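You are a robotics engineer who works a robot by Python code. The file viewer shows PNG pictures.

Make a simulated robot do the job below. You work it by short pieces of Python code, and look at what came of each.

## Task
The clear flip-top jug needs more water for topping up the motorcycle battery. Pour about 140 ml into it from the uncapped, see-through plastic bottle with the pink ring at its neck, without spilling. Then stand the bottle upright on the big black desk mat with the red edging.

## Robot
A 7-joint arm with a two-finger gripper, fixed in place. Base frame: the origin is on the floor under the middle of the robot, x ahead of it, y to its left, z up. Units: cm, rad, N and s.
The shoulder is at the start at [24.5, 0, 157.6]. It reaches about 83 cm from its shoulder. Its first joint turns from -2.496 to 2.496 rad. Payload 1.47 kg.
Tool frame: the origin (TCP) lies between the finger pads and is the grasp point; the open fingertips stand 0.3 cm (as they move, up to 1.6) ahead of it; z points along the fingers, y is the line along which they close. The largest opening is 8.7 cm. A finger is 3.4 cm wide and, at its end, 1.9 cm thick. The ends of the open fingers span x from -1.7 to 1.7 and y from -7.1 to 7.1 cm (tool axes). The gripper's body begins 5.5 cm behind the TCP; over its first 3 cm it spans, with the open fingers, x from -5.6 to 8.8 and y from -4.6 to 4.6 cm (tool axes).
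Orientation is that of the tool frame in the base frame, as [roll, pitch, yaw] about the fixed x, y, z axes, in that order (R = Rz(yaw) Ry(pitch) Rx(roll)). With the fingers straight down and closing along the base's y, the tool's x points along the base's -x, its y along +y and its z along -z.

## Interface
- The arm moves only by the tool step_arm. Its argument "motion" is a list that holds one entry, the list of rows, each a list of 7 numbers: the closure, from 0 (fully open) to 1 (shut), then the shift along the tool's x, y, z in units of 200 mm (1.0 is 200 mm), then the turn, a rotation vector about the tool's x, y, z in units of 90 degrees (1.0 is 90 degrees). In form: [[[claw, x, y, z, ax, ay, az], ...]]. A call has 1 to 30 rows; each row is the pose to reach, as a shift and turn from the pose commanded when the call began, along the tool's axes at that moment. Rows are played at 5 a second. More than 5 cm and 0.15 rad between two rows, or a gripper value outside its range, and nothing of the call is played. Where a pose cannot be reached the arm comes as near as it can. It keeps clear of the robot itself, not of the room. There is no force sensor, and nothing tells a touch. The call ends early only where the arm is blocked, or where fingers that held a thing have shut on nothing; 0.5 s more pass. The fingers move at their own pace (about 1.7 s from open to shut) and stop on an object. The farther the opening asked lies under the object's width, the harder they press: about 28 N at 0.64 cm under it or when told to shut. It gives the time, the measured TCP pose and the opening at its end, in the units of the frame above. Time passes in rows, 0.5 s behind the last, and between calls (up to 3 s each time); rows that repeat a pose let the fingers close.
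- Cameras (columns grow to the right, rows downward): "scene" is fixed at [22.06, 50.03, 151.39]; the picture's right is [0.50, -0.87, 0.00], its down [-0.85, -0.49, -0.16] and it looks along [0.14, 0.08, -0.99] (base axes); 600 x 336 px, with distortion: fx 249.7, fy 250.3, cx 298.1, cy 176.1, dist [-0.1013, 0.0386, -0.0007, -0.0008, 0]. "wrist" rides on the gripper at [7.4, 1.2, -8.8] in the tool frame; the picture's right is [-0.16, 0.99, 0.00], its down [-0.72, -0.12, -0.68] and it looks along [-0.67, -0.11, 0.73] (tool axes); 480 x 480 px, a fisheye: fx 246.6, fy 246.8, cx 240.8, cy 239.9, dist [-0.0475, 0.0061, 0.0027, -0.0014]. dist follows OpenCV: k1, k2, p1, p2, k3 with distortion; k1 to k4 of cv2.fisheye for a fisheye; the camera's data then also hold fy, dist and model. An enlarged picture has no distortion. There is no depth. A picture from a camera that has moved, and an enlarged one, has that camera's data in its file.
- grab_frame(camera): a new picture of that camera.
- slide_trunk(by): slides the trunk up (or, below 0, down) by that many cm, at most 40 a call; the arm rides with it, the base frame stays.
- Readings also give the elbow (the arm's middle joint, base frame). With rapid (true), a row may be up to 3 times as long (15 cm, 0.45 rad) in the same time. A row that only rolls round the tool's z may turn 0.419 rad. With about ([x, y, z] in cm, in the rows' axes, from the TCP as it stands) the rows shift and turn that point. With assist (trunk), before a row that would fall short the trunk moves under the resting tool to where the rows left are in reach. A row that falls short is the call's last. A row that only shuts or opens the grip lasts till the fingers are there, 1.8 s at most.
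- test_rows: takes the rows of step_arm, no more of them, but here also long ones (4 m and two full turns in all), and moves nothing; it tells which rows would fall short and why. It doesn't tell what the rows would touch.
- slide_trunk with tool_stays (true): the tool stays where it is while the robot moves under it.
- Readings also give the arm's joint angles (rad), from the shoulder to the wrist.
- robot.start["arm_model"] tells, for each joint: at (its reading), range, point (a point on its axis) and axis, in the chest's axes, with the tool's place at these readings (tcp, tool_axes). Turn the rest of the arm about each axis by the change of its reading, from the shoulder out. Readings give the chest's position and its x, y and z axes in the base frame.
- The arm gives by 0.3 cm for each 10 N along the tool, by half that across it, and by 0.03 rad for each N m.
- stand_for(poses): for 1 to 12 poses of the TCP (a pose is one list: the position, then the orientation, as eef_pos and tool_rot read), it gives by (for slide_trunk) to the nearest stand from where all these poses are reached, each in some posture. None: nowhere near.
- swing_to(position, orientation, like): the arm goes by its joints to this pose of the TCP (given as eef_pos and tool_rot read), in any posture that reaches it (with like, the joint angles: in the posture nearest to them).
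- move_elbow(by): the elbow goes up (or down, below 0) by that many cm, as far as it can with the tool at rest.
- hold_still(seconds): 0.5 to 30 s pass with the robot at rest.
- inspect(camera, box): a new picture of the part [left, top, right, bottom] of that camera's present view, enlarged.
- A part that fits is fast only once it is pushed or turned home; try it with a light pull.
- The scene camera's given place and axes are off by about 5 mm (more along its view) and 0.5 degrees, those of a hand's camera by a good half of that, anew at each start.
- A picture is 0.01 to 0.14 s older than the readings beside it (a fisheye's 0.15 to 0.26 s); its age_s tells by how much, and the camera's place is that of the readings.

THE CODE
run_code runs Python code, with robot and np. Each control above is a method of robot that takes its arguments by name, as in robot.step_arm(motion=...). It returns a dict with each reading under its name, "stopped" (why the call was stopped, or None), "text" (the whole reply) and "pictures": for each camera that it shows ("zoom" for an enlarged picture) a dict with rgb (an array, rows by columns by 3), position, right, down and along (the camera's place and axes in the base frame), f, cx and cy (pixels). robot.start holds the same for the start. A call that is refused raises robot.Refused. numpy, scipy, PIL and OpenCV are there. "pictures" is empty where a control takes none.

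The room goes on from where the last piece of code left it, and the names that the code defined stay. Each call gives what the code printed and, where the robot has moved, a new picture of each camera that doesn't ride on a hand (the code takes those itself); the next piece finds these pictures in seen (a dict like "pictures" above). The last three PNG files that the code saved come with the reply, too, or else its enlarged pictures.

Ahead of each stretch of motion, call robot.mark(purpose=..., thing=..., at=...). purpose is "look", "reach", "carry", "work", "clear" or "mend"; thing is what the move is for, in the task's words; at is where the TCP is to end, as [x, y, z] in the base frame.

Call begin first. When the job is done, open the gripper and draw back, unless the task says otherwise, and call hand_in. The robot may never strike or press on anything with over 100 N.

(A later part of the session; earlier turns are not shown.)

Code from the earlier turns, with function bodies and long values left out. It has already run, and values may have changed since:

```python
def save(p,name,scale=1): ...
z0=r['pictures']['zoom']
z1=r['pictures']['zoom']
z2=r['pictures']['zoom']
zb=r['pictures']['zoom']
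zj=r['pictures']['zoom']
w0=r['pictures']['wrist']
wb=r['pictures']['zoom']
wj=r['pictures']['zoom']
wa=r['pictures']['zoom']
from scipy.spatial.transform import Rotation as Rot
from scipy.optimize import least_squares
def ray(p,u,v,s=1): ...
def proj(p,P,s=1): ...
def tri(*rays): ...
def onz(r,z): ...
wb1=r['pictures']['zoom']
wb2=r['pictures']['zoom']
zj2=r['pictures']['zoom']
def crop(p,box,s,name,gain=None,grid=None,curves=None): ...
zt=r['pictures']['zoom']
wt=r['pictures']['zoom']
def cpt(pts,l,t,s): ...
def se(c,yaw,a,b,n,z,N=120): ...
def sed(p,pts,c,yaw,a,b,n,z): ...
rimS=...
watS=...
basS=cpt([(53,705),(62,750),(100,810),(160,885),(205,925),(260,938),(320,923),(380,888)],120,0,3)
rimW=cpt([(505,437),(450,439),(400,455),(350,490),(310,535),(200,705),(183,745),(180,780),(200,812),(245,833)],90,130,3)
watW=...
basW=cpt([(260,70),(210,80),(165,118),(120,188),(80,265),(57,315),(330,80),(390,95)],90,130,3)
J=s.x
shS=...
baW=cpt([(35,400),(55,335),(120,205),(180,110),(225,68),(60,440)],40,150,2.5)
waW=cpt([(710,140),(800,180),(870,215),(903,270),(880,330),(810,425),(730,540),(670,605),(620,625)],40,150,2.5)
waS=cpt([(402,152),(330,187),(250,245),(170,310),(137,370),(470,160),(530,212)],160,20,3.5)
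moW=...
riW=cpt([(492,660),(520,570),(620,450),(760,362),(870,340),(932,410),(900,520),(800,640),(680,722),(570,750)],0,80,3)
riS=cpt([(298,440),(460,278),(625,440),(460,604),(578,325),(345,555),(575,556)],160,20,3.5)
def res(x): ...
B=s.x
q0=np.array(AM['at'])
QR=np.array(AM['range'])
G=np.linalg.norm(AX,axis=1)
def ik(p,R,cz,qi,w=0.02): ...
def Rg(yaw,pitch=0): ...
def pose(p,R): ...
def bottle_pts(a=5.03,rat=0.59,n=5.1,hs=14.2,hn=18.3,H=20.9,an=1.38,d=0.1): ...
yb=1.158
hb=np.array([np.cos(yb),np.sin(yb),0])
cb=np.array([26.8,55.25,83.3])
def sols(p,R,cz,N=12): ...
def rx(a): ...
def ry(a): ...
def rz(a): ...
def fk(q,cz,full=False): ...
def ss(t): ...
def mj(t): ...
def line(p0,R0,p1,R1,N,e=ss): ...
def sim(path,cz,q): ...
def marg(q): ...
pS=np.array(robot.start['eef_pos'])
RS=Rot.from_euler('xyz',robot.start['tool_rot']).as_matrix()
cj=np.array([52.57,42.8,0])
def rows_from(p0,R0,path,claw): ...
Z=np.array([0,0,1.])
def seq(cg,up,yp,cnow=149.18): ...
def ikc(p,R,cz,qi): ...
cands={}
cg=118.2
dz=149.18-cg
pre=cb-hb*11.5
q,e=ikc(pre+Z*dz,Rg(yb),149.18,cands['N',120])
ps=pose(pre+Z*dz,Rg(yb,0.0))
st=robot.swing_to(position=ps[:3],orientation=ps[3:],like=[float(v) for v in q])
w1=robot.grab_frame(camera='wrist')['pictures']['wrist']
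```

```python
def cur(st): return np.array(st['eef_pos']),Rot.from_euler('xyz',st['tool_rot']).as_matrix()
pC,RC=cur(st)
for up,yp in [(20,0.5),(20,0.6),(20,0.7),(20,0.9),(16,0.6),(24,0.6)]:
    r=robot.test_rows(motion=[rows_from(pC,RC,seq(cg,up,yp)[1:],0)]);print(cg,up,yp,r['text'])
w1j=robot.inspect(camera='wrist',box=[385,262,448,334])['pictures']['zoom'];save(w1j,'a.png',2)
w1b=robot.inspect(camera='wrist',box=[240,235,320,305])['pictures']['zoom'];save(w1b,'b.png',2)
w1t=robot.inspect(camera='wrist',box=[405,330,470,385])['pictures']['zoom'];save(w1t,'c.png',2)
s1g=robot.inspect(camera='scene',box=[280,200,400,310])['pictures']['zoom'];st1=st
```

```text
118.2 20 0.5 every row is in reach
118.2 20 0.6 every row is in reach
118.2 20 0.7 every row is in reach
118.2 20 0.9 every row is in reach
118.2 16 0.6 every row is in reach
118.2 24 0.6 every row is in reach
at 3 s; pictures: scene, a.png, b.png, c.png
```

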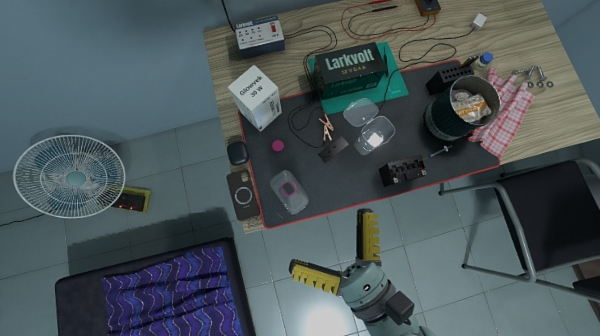

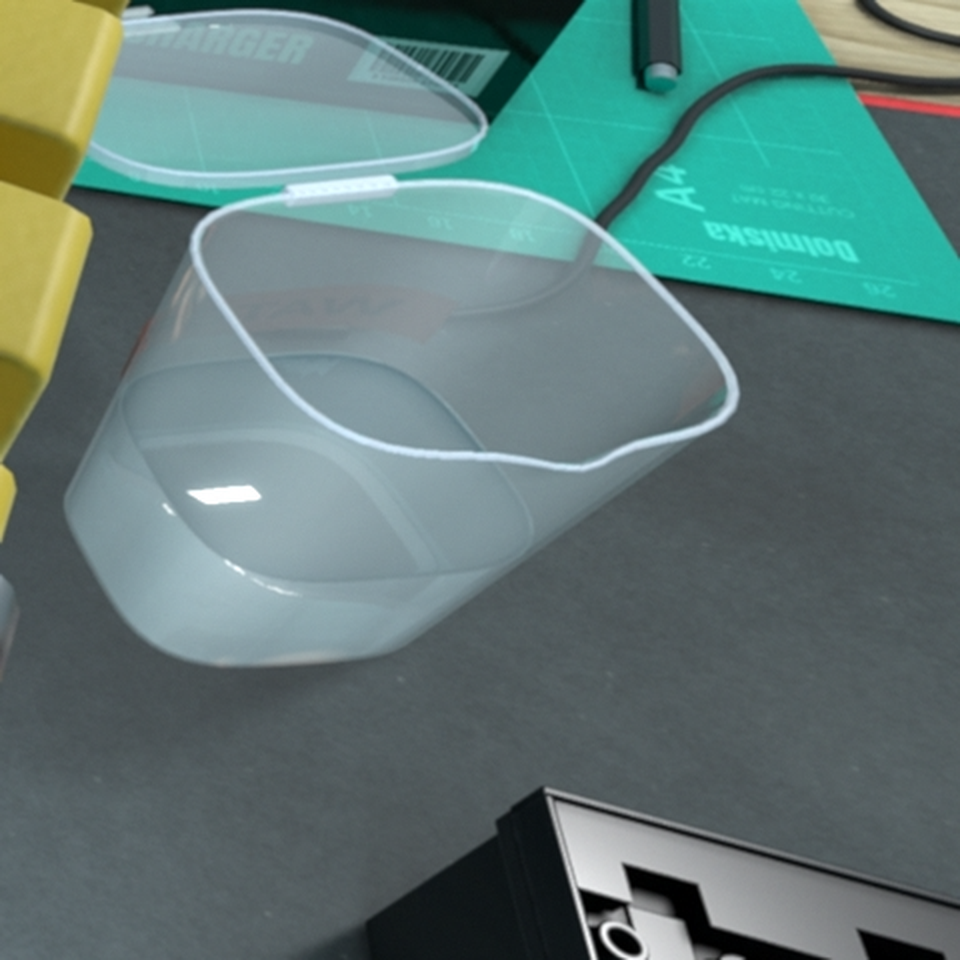

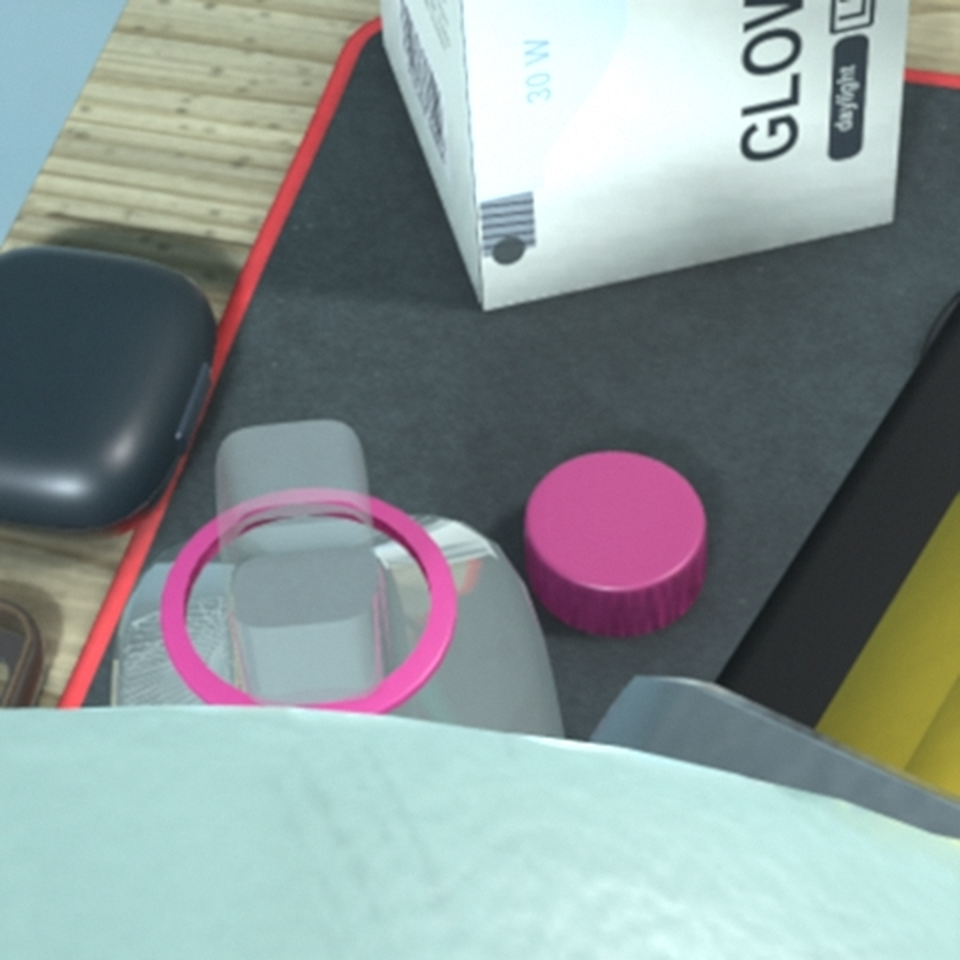

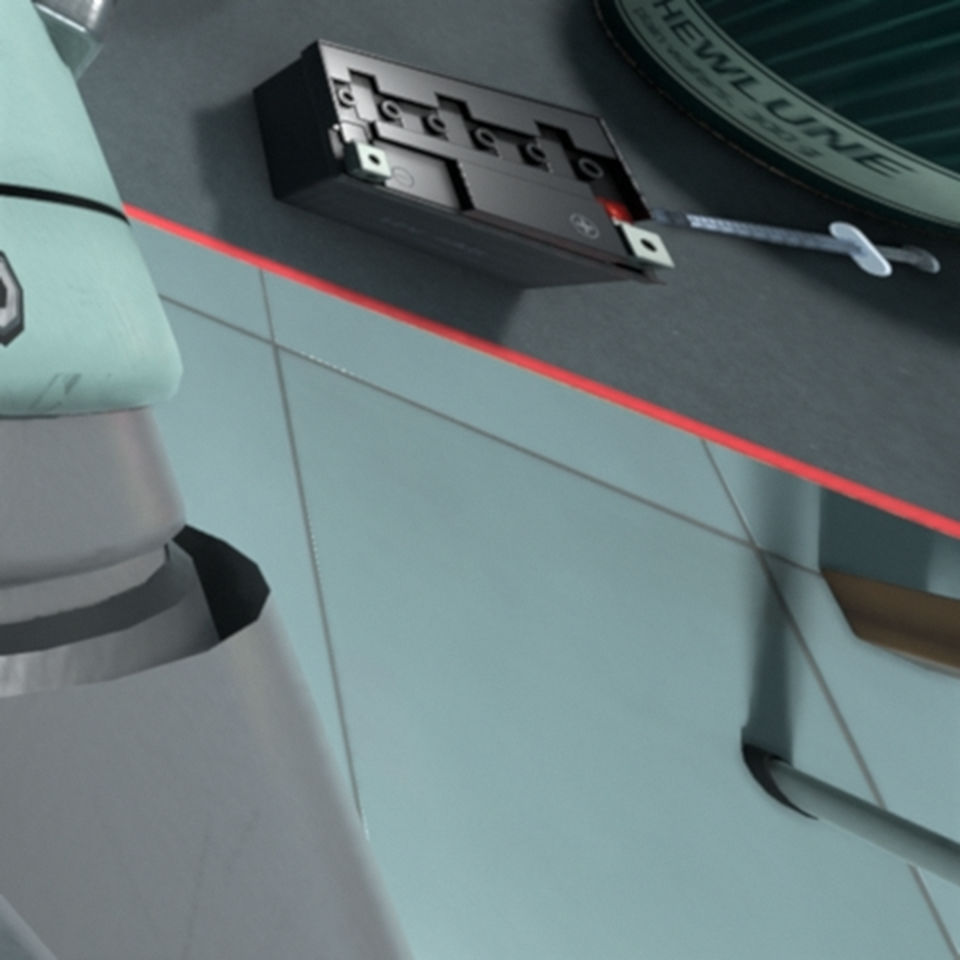

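```python
print('box corner',tri(ray(wb1,350,808,2),ray(w1b,485,310,2)))
print('ring',tri(ray(zb,583,291,2),ray(wb1,476,523,2),ray(w1b,309,604,2)))
print('spout',tri(ray(zj,783,494,2),ray(wj,329,673,2),ray(w1j,582,467,2)))
st=robot.slide_trunk(by=-30.8);print(st['text']);st2=st
w2=robot.grab_frame(camera='wrist')['pictures']['wrist'];save(w2,'w2.png',2)
```

```text
box corner (array([38.004, 70.641, 78.949]), [0.2, 0.2])
ring (array([26.901, 55.136, 94.682]), [0.25, 0.08, 0.34])
spout (array([50.953, 39.291, 88.415]), [0.03, 0.13, 0.13])
time: 8.0
eef_pos: [22.21, 44.6, 83.5]
tool_rot: [2.779, -1.569, 1.521]
width: 8.67
joint angles: [-1.824, 0.035, -0.126, 0.328, -1.984, -0.246, -1.356]
elbow: [17.21, 9.93, 85.58]
trunk travel left (down, up): [-55.8, 68.2]
chest position: [0.01, 0.02, 118.38]
chest axes: [[1.0, 0.0, 0.0], [0.0, 1.0, 0.0], [0.0, 0.0, 1.0]]
at 8 s; pictures: scene, w2.png
```

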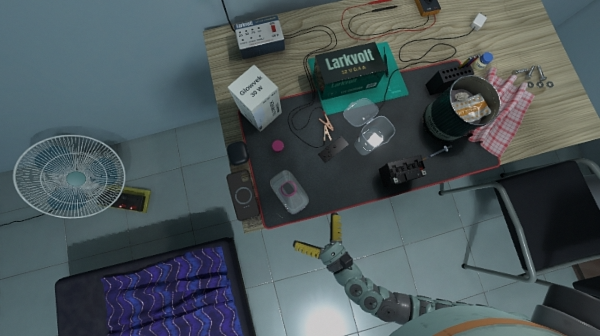

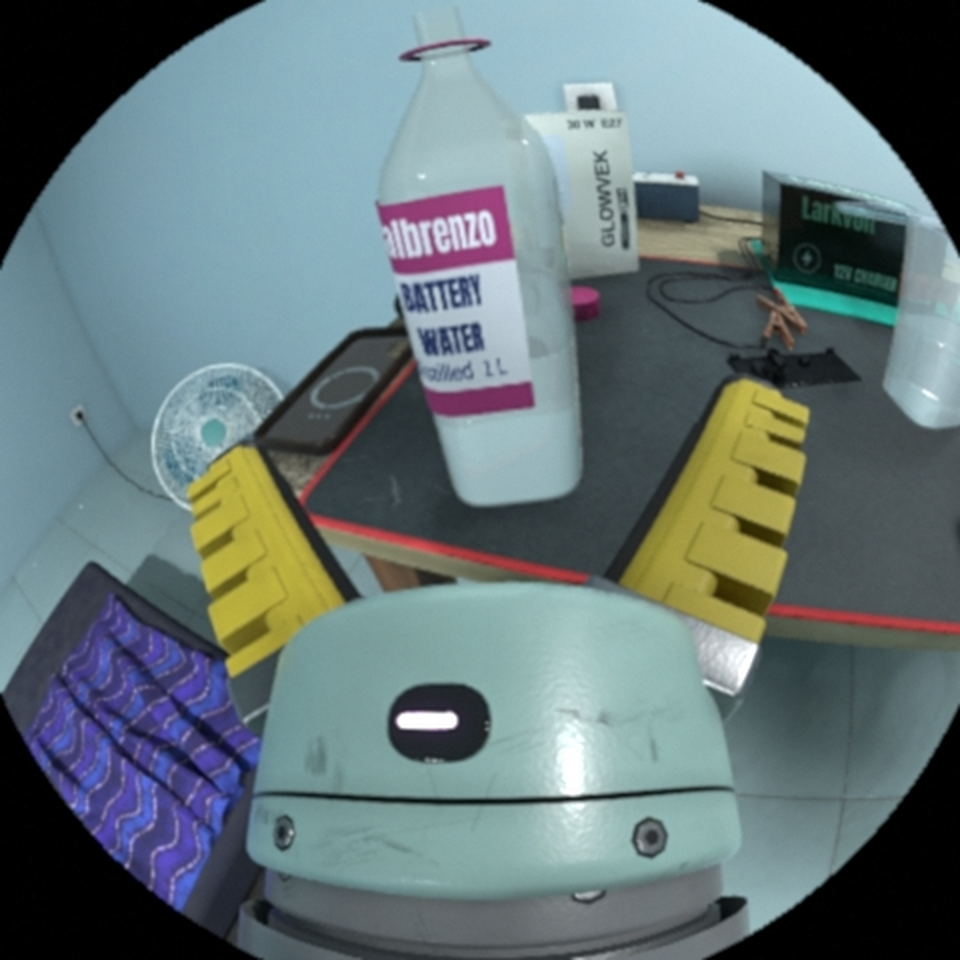

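```python
crop(s1g,(100,0,500,332),3,'a.png',grid=20)
w2b=robot.inspect(camera='wrist',box=[180,0,300,110])['pictures']['zoom'];save(w2b,'b.png',2)
w2c=robot.inspect(camera='wrist',box=[170,90,330,260])['pictures']['zoom'];save(w2c,'c.png',2)
w2j=robot.inspect(camera='wrist',box=[400,95,480,220])['pictures']['zoom']
w2p=robot.inspect(camera='wrist',box=[355,135,440,200])['pictures']['zoom']
w2f=robot.inspect(camera='wrist',box=[125,160,225,270])['pictures']['zoom']
s2g=robot.inspect(camera='scene',box=[285,205,360,280])['pictures']['zoom']
```

```text
at 8 s; pictures: a.png, b.png, c.png
```

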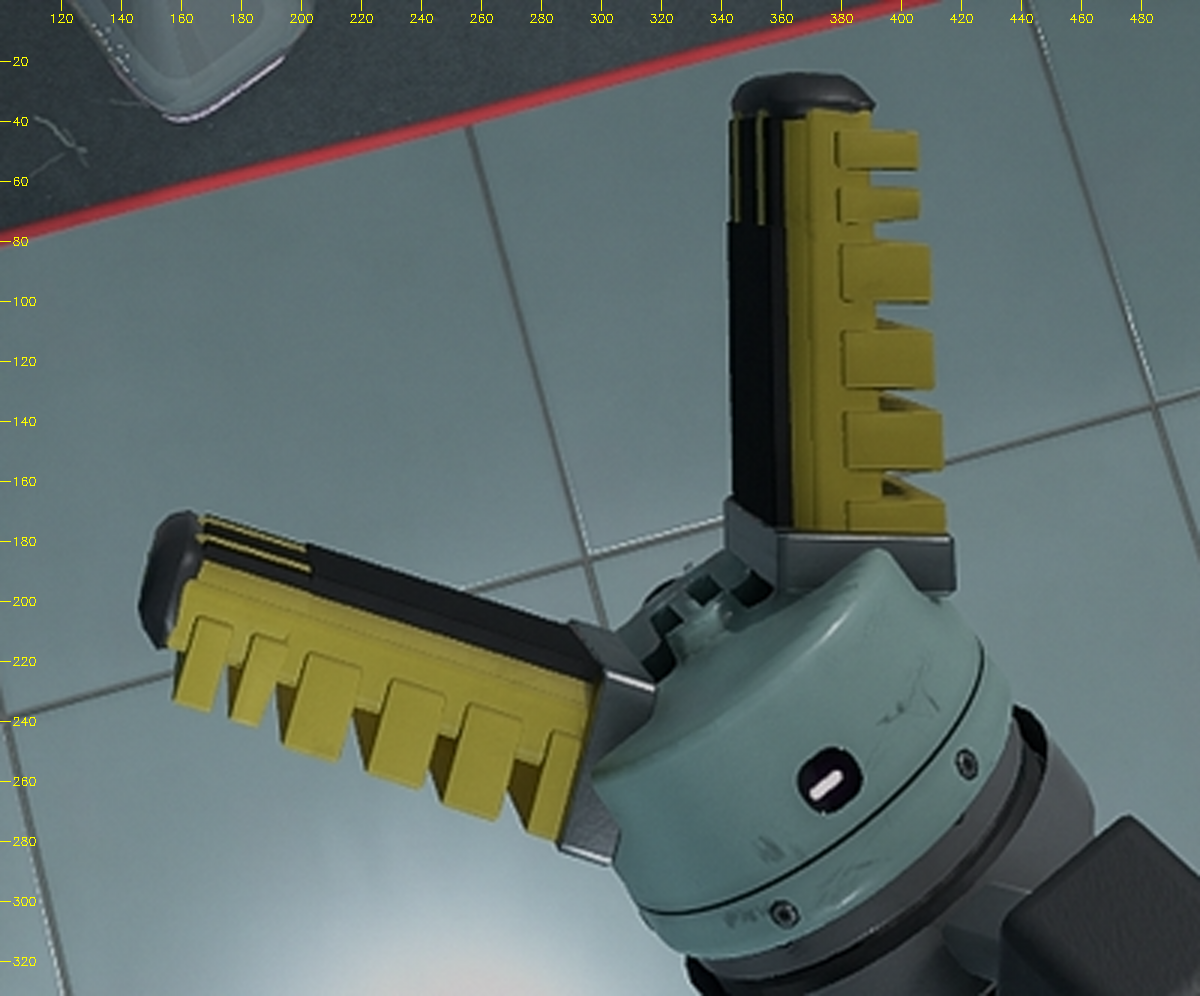

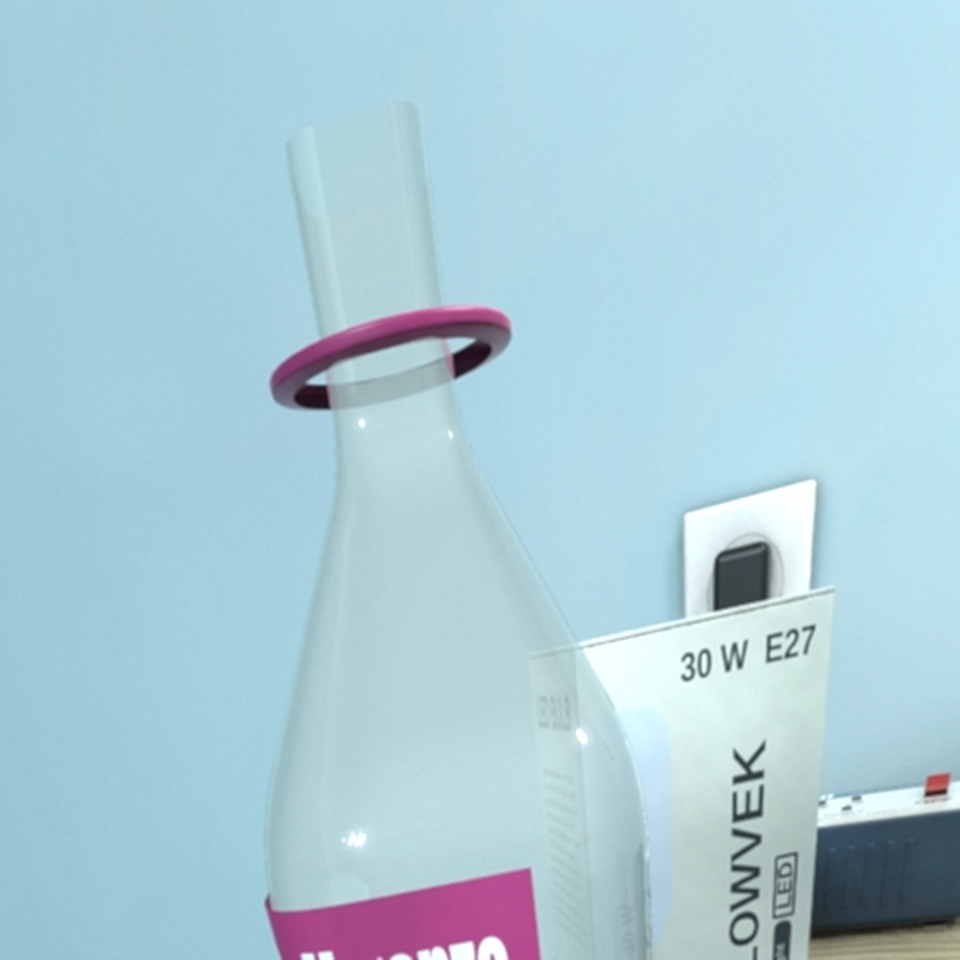

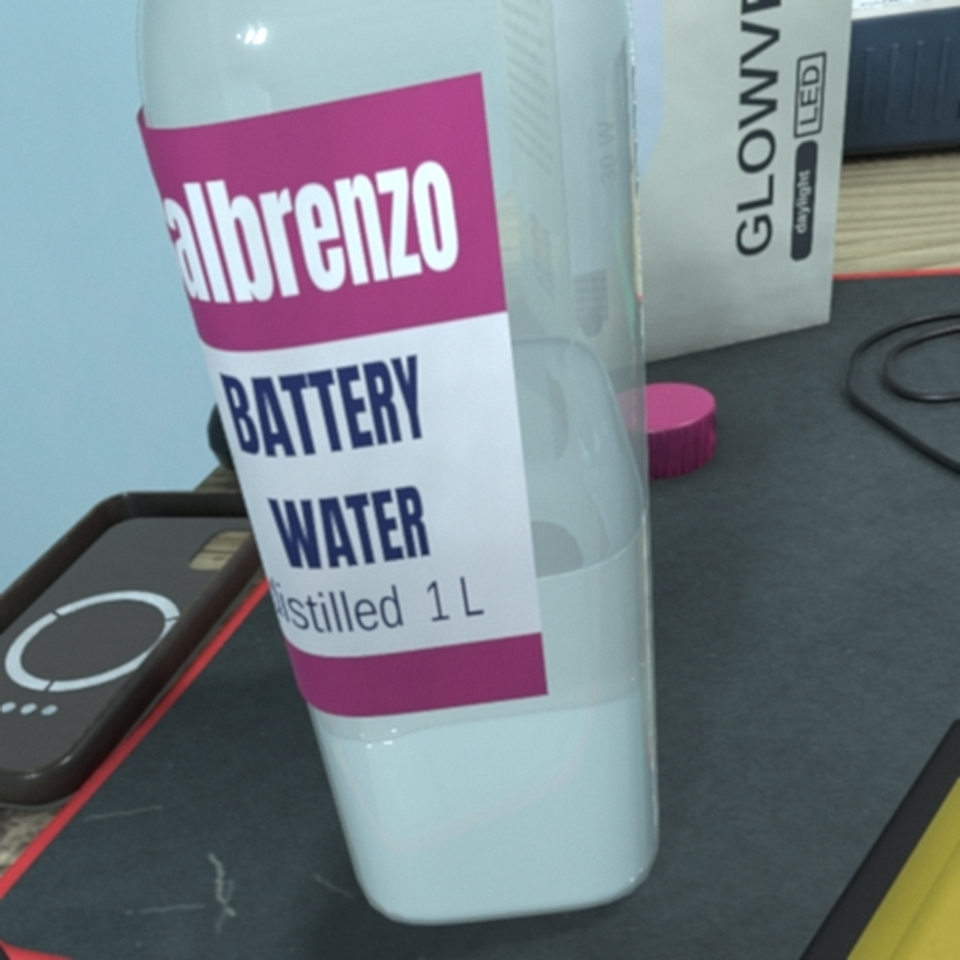

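```python
p1,R1=cur(st1)
for nm,(u,v),dx in [('R tip top',(783,120),1.4),('R pad end top',(784,225),1.4),('R base top',(790,525),1.4),('R tip bot',(730,120),-1.4),('R base bot',(733,495),-1.4),('R nail',(790,75),0),
  ('L tip top',(203,560),1.4),('L pad end top',(310,588),1.4),('L base top',(597,683),1.4),('L tip bot',(203,515),-1.4),('L base bot',(570,625),-1.4),('palm',(665,590),0),('R blk',(778,533),1.7),('R blk2',(950,537),1.7),('L blk',(606,672),1.7),('L blk2',(560,845),1.7)]:
    (uu,vv),=cpt([(u,v)],100,0,3)
    print(nm,R1.T@(onz(ray(s1g,uu,vv),p1[2]+dx)-p1))
save(w2j,'a.png',2);save(w2p,'b.png',2);save(w2f,'c.png',2)
```

```text
R tip top [ 1.396  5.487 -0.157]
R pad end top [ 1.395  4.44  -1.486]
R base top [ 1.39  1.58 -5.2 ]
R tip bot [-1.403  5.336  0.01 ]
R base bot [-1.409  1.399 -5.017]
R nail [-0.004  6.363  0.173]
L tip top [ 1.404 -6.267 -0.096]
L pad end top [ 1.401 -5.151 -1.443]
L base top [ 1.393 -2.364 -5.263]
L tip bot [-1.396 -6.147  0.118]
L base bot [-1.407 -2.169 -5.039]
palm [-0.008 -0.573 -5.174]
R blk [ 1.691  1.32  -5.098]
R blk2 [ 1.686  3.468 -6.752]
L blk [ 1.693 -2.15  -5.133]
L blk2 [ 1.691 -4.281 -6.71 ]
at 8 s; pictures: a.png, b.png, c.png
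```

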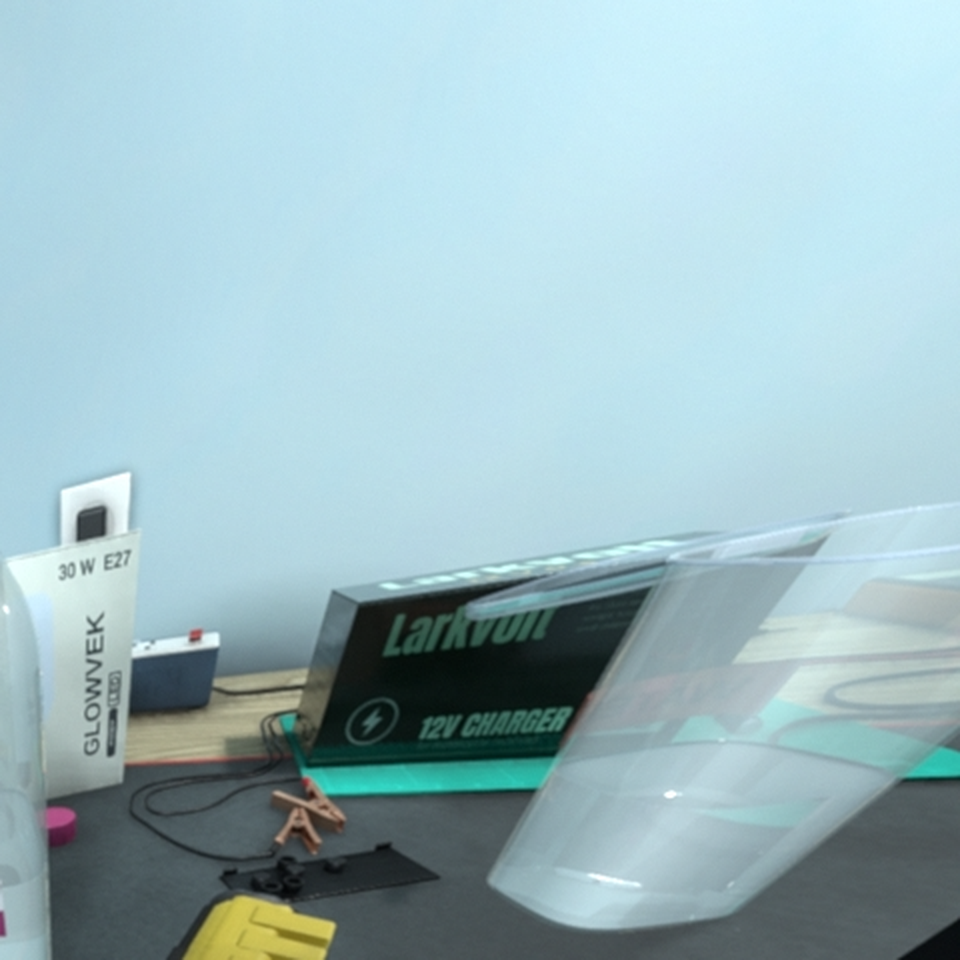

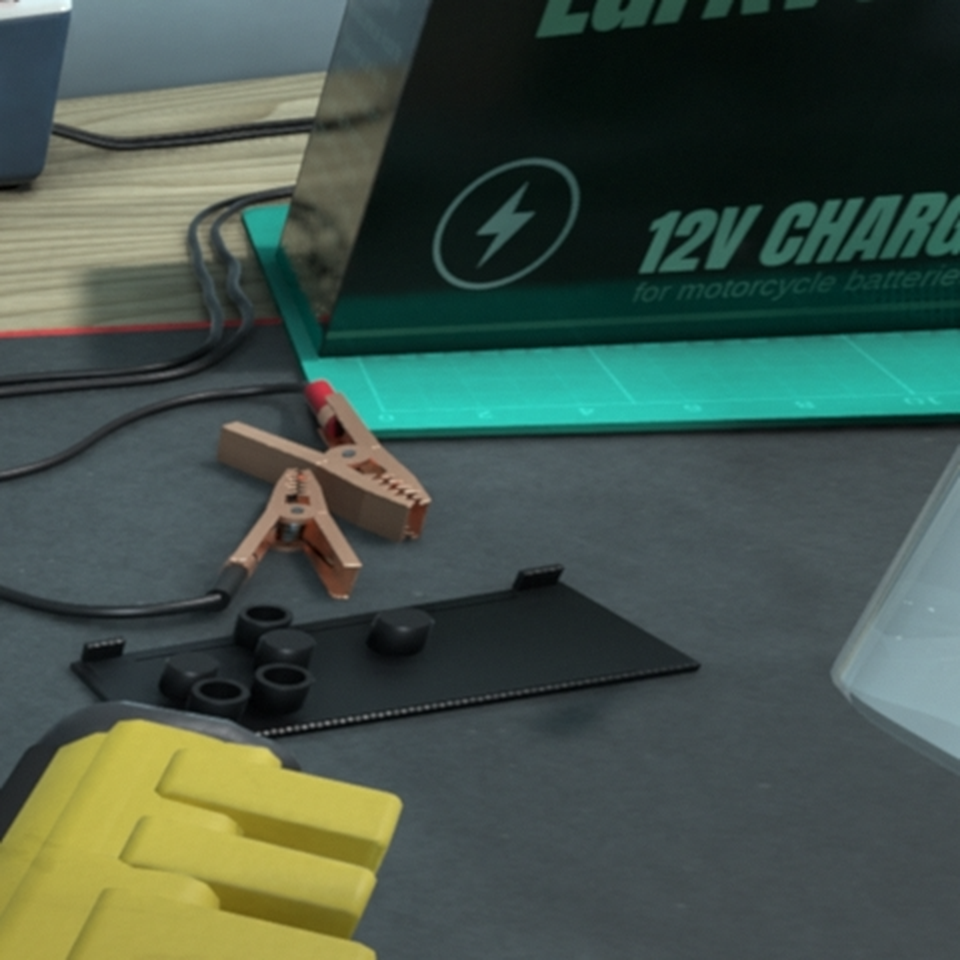

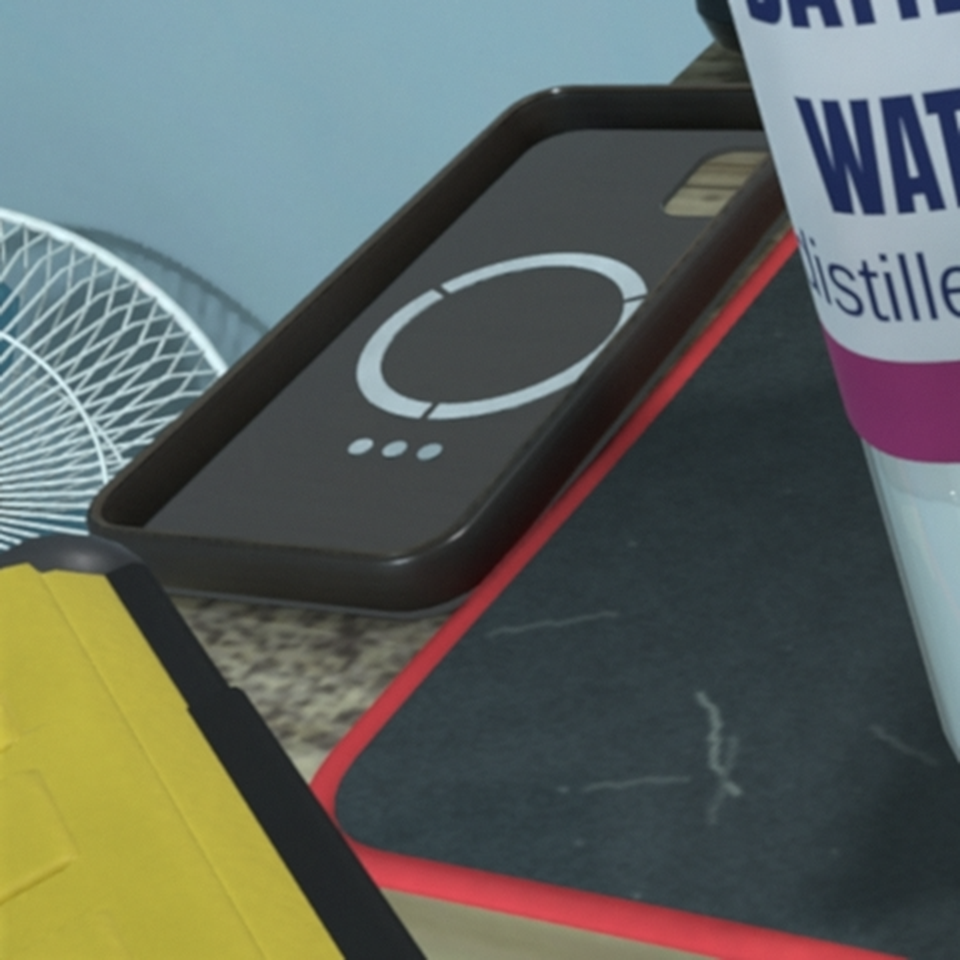

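```python
views={'s':[z0,z1,z2,zb,zj,zj2,zt,s1g,s2g],'0':[w0,wb,wj,wa,wb1,wb2,wt],'1':[w1,w1j,w1b,w1t],'2':[w2,w2b,w2c,w2j,w2p,w2f]}
for k,l in views.items():
    for p in l: p['vid']=k
def adj(p,x):
    d=x[:6] if p.get('vid')=='s' else x[6:12]+(x[12+6*int(p['vid']):18+6*int(p['vid'])] if p.get('vid') in ('0','1','2') else 0)
    M=np.stack([p['right'],p['down'],p['along']],1)
    M2=M@Rot.from_rotvec(d[3:]).as_matrix()
    o=dict(p);o['position']=np.array(p['position'])+M@d[:3];o['right'],o['down'],o['along']=M2.T
    return o
F={'dot':[(zb,82,505),(wb,448,488),(w2f,395,449)],
'gap':[(zb,72,465),(wb,454,507),(w2f,429,411)],
'gap2':[(zb,114,305),(wb,440,590),(w2f,634,299)],
'clip1':[(zj,133,395),(wj,852,262),(w2p,297,511)],
'clip2':[(zj,148,304),(w2p,348,454)],
'plate':[(zj,368,520),(wj,526,305),(w2p,699,665)],
'knob':[(zj,220,541),(wj,692,194),(w2p,406,619)],
't-':[(zt,375,570),(wt,535,250),(w1t,375,159)],
't+':[(zt,508,535),(wt,357,432),(w1t,649,244)],
'c1':[(zt,337,490),(wt,676,315),(w1t,319,41),(w1j,545,788),(wj,150,469)],
'c2':[(zt,493,455),(wt,459,511),(w1t,604,116)],
'cap':[(z1,518.5,38.5),(wb1,126,812),(w1b,616,520)],
'spout':[(zj,783,494),(wj,329,673),(w1j,582,467)],
'boxdot':[(wb1,378,851),(w1b,508,250)],
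'boxc':[(wb1,350,808),(w1b,485,310)],
'boxc2':[(w1b,892,221),(w2c,830,322),(wa,527,655)],
'lab1':[(wb2,222,573),(w2c,548,694)],
'lab2':[(wb2,448,624),(w2c,481,72)],
'lab3':[(wb2,370,608),(w2c,506,311)],
'scr':[(zb,348,562),(wb2,607,99),(w2f,618,614)],
}
names=list(F)
P0=np.array([tri(*[ray(p,u,v,2) for p,u,v in F[n]])[0] for n in names])
ri1=cpt([(161,610),(200,527),(310,488),(410,512),(457,600),(425,680),(190,685)],0,0,2)
mo1=cpt([(217,460),(235,431),(290,422),(340,421),(362,450),(379,580),(360,612),(300,624),(245,620)],0,0,2)
ba2=cpt([(375,908),(420,924),(500,921),(580,911),(630,893),(655,860)],0,0,2)
wa2=cpt([(545,578),(590,568),(625,548),(640,510),(628,440),(605,370),(575,343),(530,339)],0,0,2)
rim1=cpt([(196,250),(215,212),(260,197),(440,184),(510,188),(570,210),(640,270),(700,335),(733,385),(715,425),(440,455),(370,443),(310,410),(255,352),(212,290)],0,0,2)
wat1=cpt([(122,405),(150,378),(220,362),(300,355),(370,361),(420,388),(465,430),(515,490),(532,530),(505,561),(440,573),(350,580),(270,574),(200,528),(150,465)],0,0,2)
rim2=cpt([(668,557),(720,562),(800,562),(880,556),(950,549),(780,531),(880,512),(950,507)],0,0,2)
wat2=cpt([(600,755),(660,745),(720,741),(790,745),(850,760)],0,0,2)
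bas2=cpt([(490,885),(530,912),(580,928),(650,926),(725,915)],0,0,2)
def pdist(p,pts,C):
    uv=proj(p,C);a=uv;b=np.roll(uv,-1,0);o=[]
    for q in np.array(pts):
        t=np.clip(((q-a)*(b-a)).sum(1)/((b-a)**2).sum(1),0,1);d=a+t[:,None]*(b-a)-q;i=np.argmin((d**2).sum(1))
        e=(b-a)[i];o.append((e[0]*d[i,1]-e[1]*d[i,0])/np.linalg.norm(e))
    u,v=np.array(pts).mean(0);r2=((u-p['cx'])**2+(v-p['cy'])**2)/p['f']**2
    return np.array(o)/p['f']/(1+r2)**0.75
def res(x):
    cam=x[:30];Bx=x[30:43];Jx=x[43:54];P=x[54:].reshape(-1,3)
    A=lambda p:adj(p,cam)
    o=list(cam[:6]/[.5,.5,.8,.009,.009,.009])+list(cam[6:12]/[.3,.3,.4,.005,.005,.005])+list(cam[12:]/([.08,.08,.08,.003,.003,.003]*3))
    for n,Pi in zip(names,P):
        for p,u,v in F[n]:
            oo,d=ray(A(p),u,v,2);e=(Pi-oo);o+=list(np.cross(e/np.linalg.norm(e),d)/0.001)
    c=Bx[:2];yaw,n,rat,a,zs,zb_,zw,am,zm,rr,zr=Bx[2:]
    for p,pts,aa,z in [(zb,shS[:13],a,zs),(wb2,baW,a-0.03,zb_),(w2c,ba2,a-0.03,zb_),(wb2,waW,a-0.1,zw),(zb,waS,a-0.1,zw),(w2c,wa2,a-0.1,zw),(wb1,moW,am,zm),(w1b,mo1,am,zm)]:
        o+=list(pdist(A(p),pts,se(c,yaw,aa,aa*rat,n,z))/(0.003 if p['vid']=='2' else 0.0015))
    for p,pts in [(wb1,riW),(zb,riS),(w1b,ri1),(w2b,cpt([(271,386),(511,322)],0,0,2))]: o+=list(pdist(A(p),pts,se(c,0,rr,rr,2,zr))/0.003)
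    c=Jx[:2];yaw,n,rat,ar,zr,aw,zw,ab,zb2=Jx[2:]
    for p,pts,a,z in [(zj2,rimS,ar,zr),(wj,rimW,ar,zr),(w1j,rim1,ar,zr),(w2j,rim2,ar,zr),(zj2,watS,aw,zw),(wj,watW,aw,zw),(w1j,wat1,aw,zw),(w2j,wat2,aw,zw),(zj2,basS,ab,zb2),(wj,basW,ab,zb2),(w2j,bas2,ab,zb2)]:
        o+=list(pdist(A(p),pts,se(c,yaw,a,a*rat,n,z))/0.001)
    return np.array(o)
s=least_squares(res,np.r_[np.zeros(30),B,J,P0.ravel()],loss='soft_l1',x_scale='jac',max_nfev=25)
CAM=s.x[:30];B2=s.x[30:43];J2=s.x[43:54]
print(np.std(s.fun),np.abs(s.fun).max());print(CAM.reshape(-1,6));print('B',B2);print('J',J2)
for n,P in zip(names,s.x[54:].reshape(-1,3)): print(n,P)
for nm,(u,v),dx in [('R tip top',(783,120),1.4),('L tip top',(203,560),1.4)]:
    (uu,vv),=cpt([(u,v)],100,0,3);print(nm,R1.T@(onz(ray(adj(s1g,CAM),uu,vv),p1[2]+dx)-p1))
```

```text
0.4989267479027139 2.6682391644199606
[[-0.163 -0.365  0.347 -0.002  0.004 -0.01 ]
 [-0.006  0.043 -0.237  0.    -0.006  0.003]
 [ 0.014 -0.002  0.033 -0.    -0.001 -0.002]
 [-0.049  0.022 -0.033  0.    -0.     0.001]
 [ 0.022 -0.018 -0.     0.001 -0.     0.002]]
B [27.033 55.298  1.155  4.843  0.606  5.222 88.612 75.069 82.218  1.496 96.048  1.815 94.371]
J [53.387 42.926 -0.404  3.664  0.775  4.33  87.143  3.835 80.334  3.673 75.035]
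dot [17.321 65.193 74.737]
gap [18.064 65.966 74.76 ]
gap2 [22.015 67.287 74.731]
clip1 [50.052 55.815 75.43 ]
clip2 [52.718 56.812 75.658]
plate [50.445 47.706 74.802]
knob [47.361 51.239 75.456]
t- [45.084 31.585 83.19 ]
t+ [51.316 25.409 83.119]
c1 [48.395 35.921 82.926]
c2 [55.328 28.539 83.339]
cap [38.216 66.657 76.229]
spout [51.893 39.388 87.206]
boxdot [40.513 74.526 75.957]
boxc [39.583 74.069 74.913]
boxc2 [48.76  71.681 74.706]
lab1 [25.904 49.87  80.308]
lab2 [25.915 49.864 88.714]
lab3 [25.912 49.881 86.179]
scr [19.602 58.563 74.76 ]
R tip top [1.397 5.724 0.214]
L tip top [ 1.404 -5.949  0.179]
at 8 s; pictures: none, as the robot has not moved
```

```python
from scipy.interpolate import PchipInterpolator
A=lambda p:adj(p,CAM)
sil=[(zb,shS),
 (wb1,cpt([(380,838),(450,828),(520,785),(600,710),(850,300),(800,258),(660,192),(520,135),(380,85),(100,768),(200,803),(10,738)],0,80,3)),
 (wb2,cpt([(150,478),(300,530),(450,582),(600,636),(750,690)],40,150,2.5)),
 (w2b,cpt([(290,170),(305,265),(334,440),(335,490),(322,560),(297,660),(273,760),(266,830),(420,130),(433,240),(460,420),(480,470),(530,560),(580,640),(620,715),(645,800),(653,900)],0,0,2)),
 (w2c,cpt([(137,50),(325,765),(358,870),(635,60),(644,300),(650,500),(655,700),(659,830)],0,0,2))]
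rays=[ray(A(p),u,v) for p,pts in sil for u,v in pts]
RO=np.array([r[0] for r in rays]);RD=np.array([r[1] for r in rays])
zn=np.array([74.8,75.3,78,82,85,87.5,88.7,89.7,90.7,91.7,92.7,93.5,94.2,96.1])
a0=np.array([4.5,4.7,4.85,5,5.1,5.2,5.2,4.9,4.1,3.2,2.3,1.7,1.5,1.5])
tt=np.linspace(-12,12,1200)
def knorm(P,c,yaw,n,rat):
    x=(P[...,0]-c[0])*np.cos(yaw)+(P[...,1]-c[1])*np.sin(yaw);y=-(P[...,0]-c[0])*np.sin(yaw)+(P[...,1]-c[1])*np.cos(yaw)
    return (np.abs(x)**n+np.abs(y/rat)**n)**(1/n)
t0=((np.array([27,55.3,86])-RO)*RD).sum(1)
PP=RO[:,None]+RD[:,None]*(t0[:,None]+tt)[...,None]
def res(x):
    c=x[:2];yaw,n,rat,aw,zw,am,zm,rr,zr,ab=x[2:12];an=x[12:]
    k=knorm(PP,c,yaw,n,rat)-np.interp(PP[...,2],zn,an)+10*np.clip(74.8-PP[...,2],0,9)+10*np.clip(PP[...,2]-96.2,0,9)
    o=list(k.min(1)/0.05)
    for p,pts,aa,z in [(wb2,baW,ab,75.0),(w2c,ba2,ab,75.0),(wb2,waW,aw,zw),(zb,waS,aw,zw),(w2c,wa2,aw,zw),(wb1,moW,am,zm),(w1b,mo1,am,zm),(w2b,cpt([(305,128),(350,114),(400,100)],0,0,2),am,zm)]:
        o+=list(pdist(A(p),pts,se(c,yaw,aa,aa*rat,n,z))/(0.003 if p['vid']=='2' else 0.0015))
    for p,pts in [(wb1,riW),(zb,riS),(w1b,ri1),(w2b,cpt([(271,386),(511,322)],0,0,2))]: o+=list(pdist(A(p),pts,se(c,0,rr,rr,2,zr))/0.003)
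    sl=np.diff(an)/np.diff(zn);o+=list(np.diff(sl)/[1,.03,.03,.03,.1,.5,.5,.5,.5,.5,.5,.5]);o+=[(an[-1]-am)/0.03,((an[0]+an[1])/2-ab)/0.05]
    return np.array(o)
s=least_squares(res,np.r_[B2[:5],4.9,82.2,1.5,96.05,1.81,94.4,4.7,a0],x_scale='jac');B3=s.x;print(B3[:12],np.std(s.fun));print(np.c_[zn,B3[12:]].T);print(s.fun[:len(RO)]*0.05)
c=B3[:2];yaw,n,rat,aw,zw,am,zm,rr,zr,ab=B3[2:12]
print('label',knorm(np.array([25.91,49.87,85]),c,yaw,n,rat))
cu=[(se(c,yaw,aa,aa*rat,n,z),(255,0,0)) for aa,z in zip(B3[12:],zn)]+[(se(c,yaw,aw,aw*rat,n,zw),(0,255,0))]
crop(A(w2c),(0,0,400,480),2,'a.png',curves=cu)
crop(A(wb2),(40,150,480,460),2.5,'b.png',gain=(60,200),grid=20,curves=cu)
crop(A(w2b),(80,20,400,480),2,'c.png',curves=cu)
```

```text
[27.006 55.257  1.158  5.598  0.605  5.095 82.247  1.47  96.076  1.806 94.429  5.048] 1.0638865617900661
[[74.8   75.3   78.    82.    85.    87.5   88.7   89.7   90.7   91.7   92.7   93.5   94.2   96.1  ]
 [ 5.004  5.095  5.133  5.161  5.183  5.24   5.192  4.877  4.049  3.092  2.054  1.545  1.418  1.451]]
[-0.072 -0.035  0.049  0.062  0.042 -0.002 -0.041 -0.071  0.022  0.137  0.09  -0.02  -0.049 -0.137  0.096  0.14   0.086  0.023 -0.041 -0.108 -0.072
 -0.012  0.014 -0.002 -0.076  0.046  0.077  0.066 -0.169 -0.197 -0.219 -0.213 -0.135 -0.038  0.022  0.005 -0.056 -0.005 -0.024  0.035 -0.046 -0.019
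 -0.018  0.012  0.031  0.02   0.075  0.088  0.065  0.035  0.021  0.105  0.059  0.012  0.052  0.072  0.063  0.093]
label 5.376680834001235
at 8 s; pictures: a.png, b.png, c.png
```

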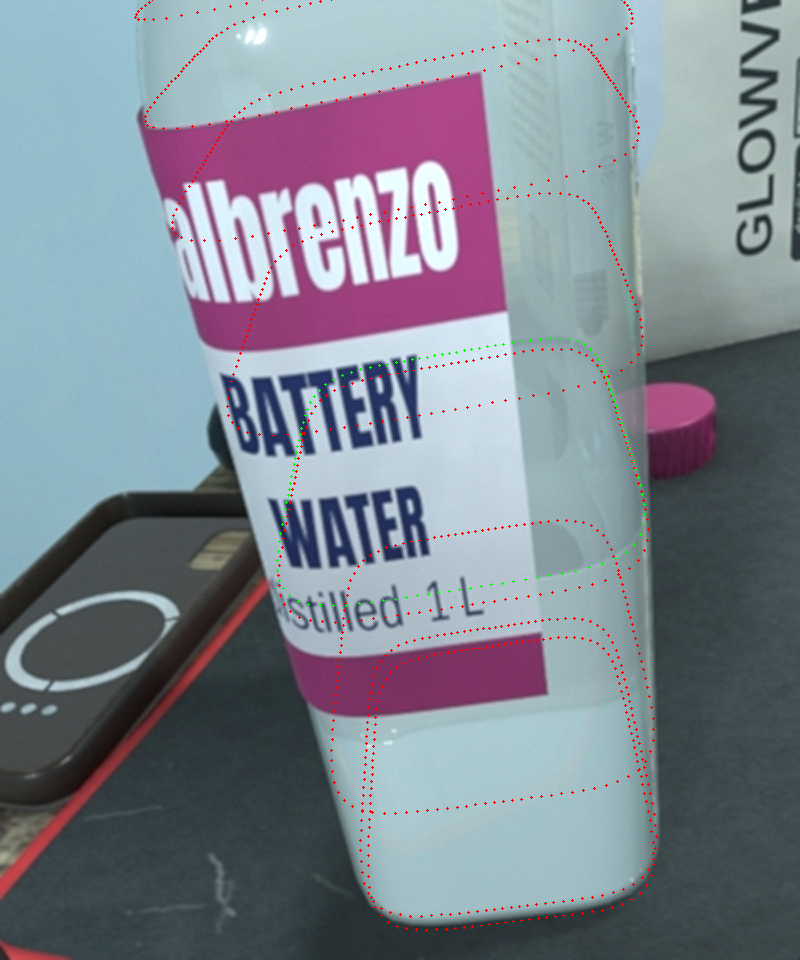

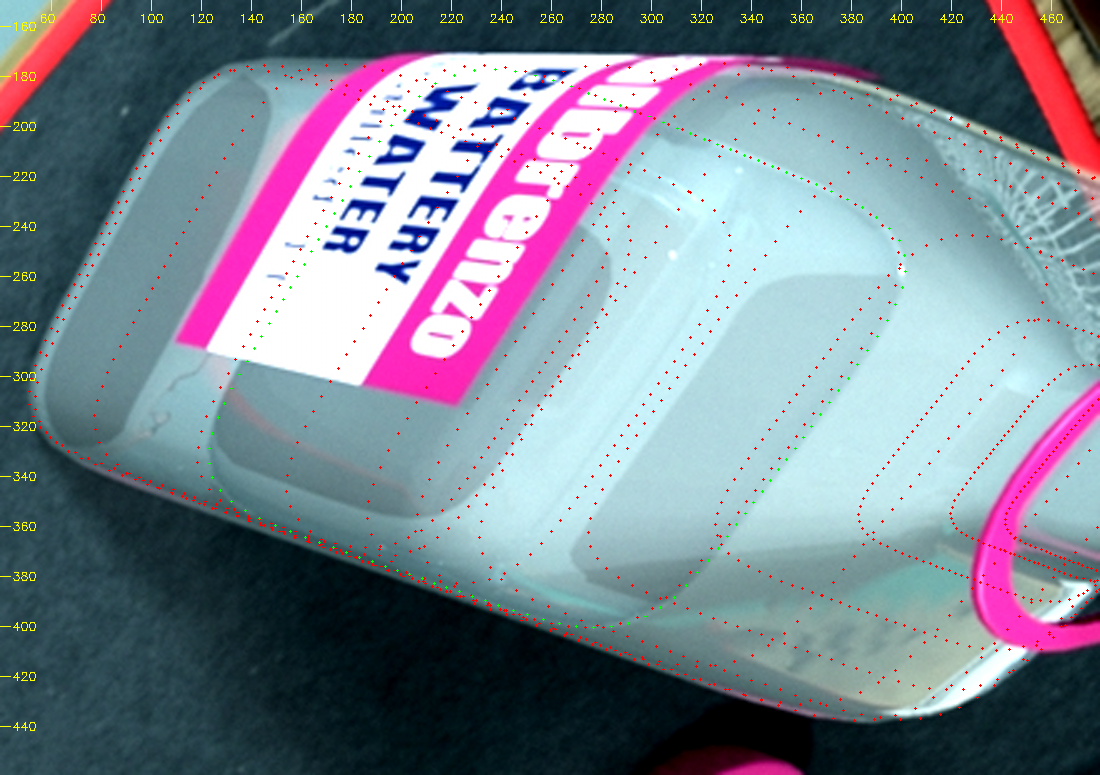

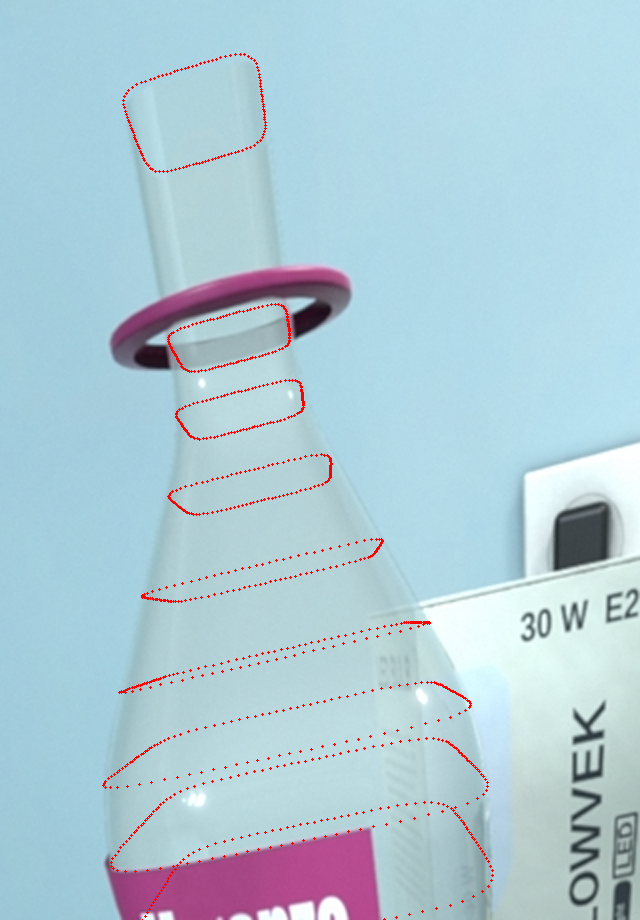

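```python
cb=np.array([27.01,55.27,83.4]);ZC=4.1
pC,RC=cur(st)
pG=cb-hb*ZC;RG=Rg(yb)
robot.mark(purpose='reach',thing='see-through plastic bottle with the pink ring',at=[float(v) for v in pG])
path=line(pC,RC,pG,RG,7)+[(pG,RG)]
st=robot.step_arm(motion=[rows_from(pC,RC,path,[0]*7+[1])]);print(st['text']);st3=st
w3=robot.grab_frame(camera='wrist')['pictures']['wrist'];save(w3,'a.png',2)
s3=robot.inspect(camera='scene',box=[262,164,335,237])['pictures']['zoom'];s3['vid']='s';save(s3,'b.png',2)
```

```text
time: 12.1
eef_pos: [25.45, 51.62, 83.3]
tool_rot: [0.557, -1.568, -2.539]
width: 4.56
joint angles: [-1.787, 0.127, -0.03, 0.232, -1.943, -0.236, -1.169]
elbow: [19.6, 16.93, 86.9]
joints allow a turn about the tool's z of: [4.189, -1.92]
trunk travel left (down, up): [-55.8, 68.2]
chest position: [-0.0, -0.01, 118.38]
chest axes: [[1.0, 0.0, -0.0001], [0.0, 1.0, -0.0004], [0.0001, 0.0004, 1.0]]
at 12 s; pictures: scene, a.png, b.png
```

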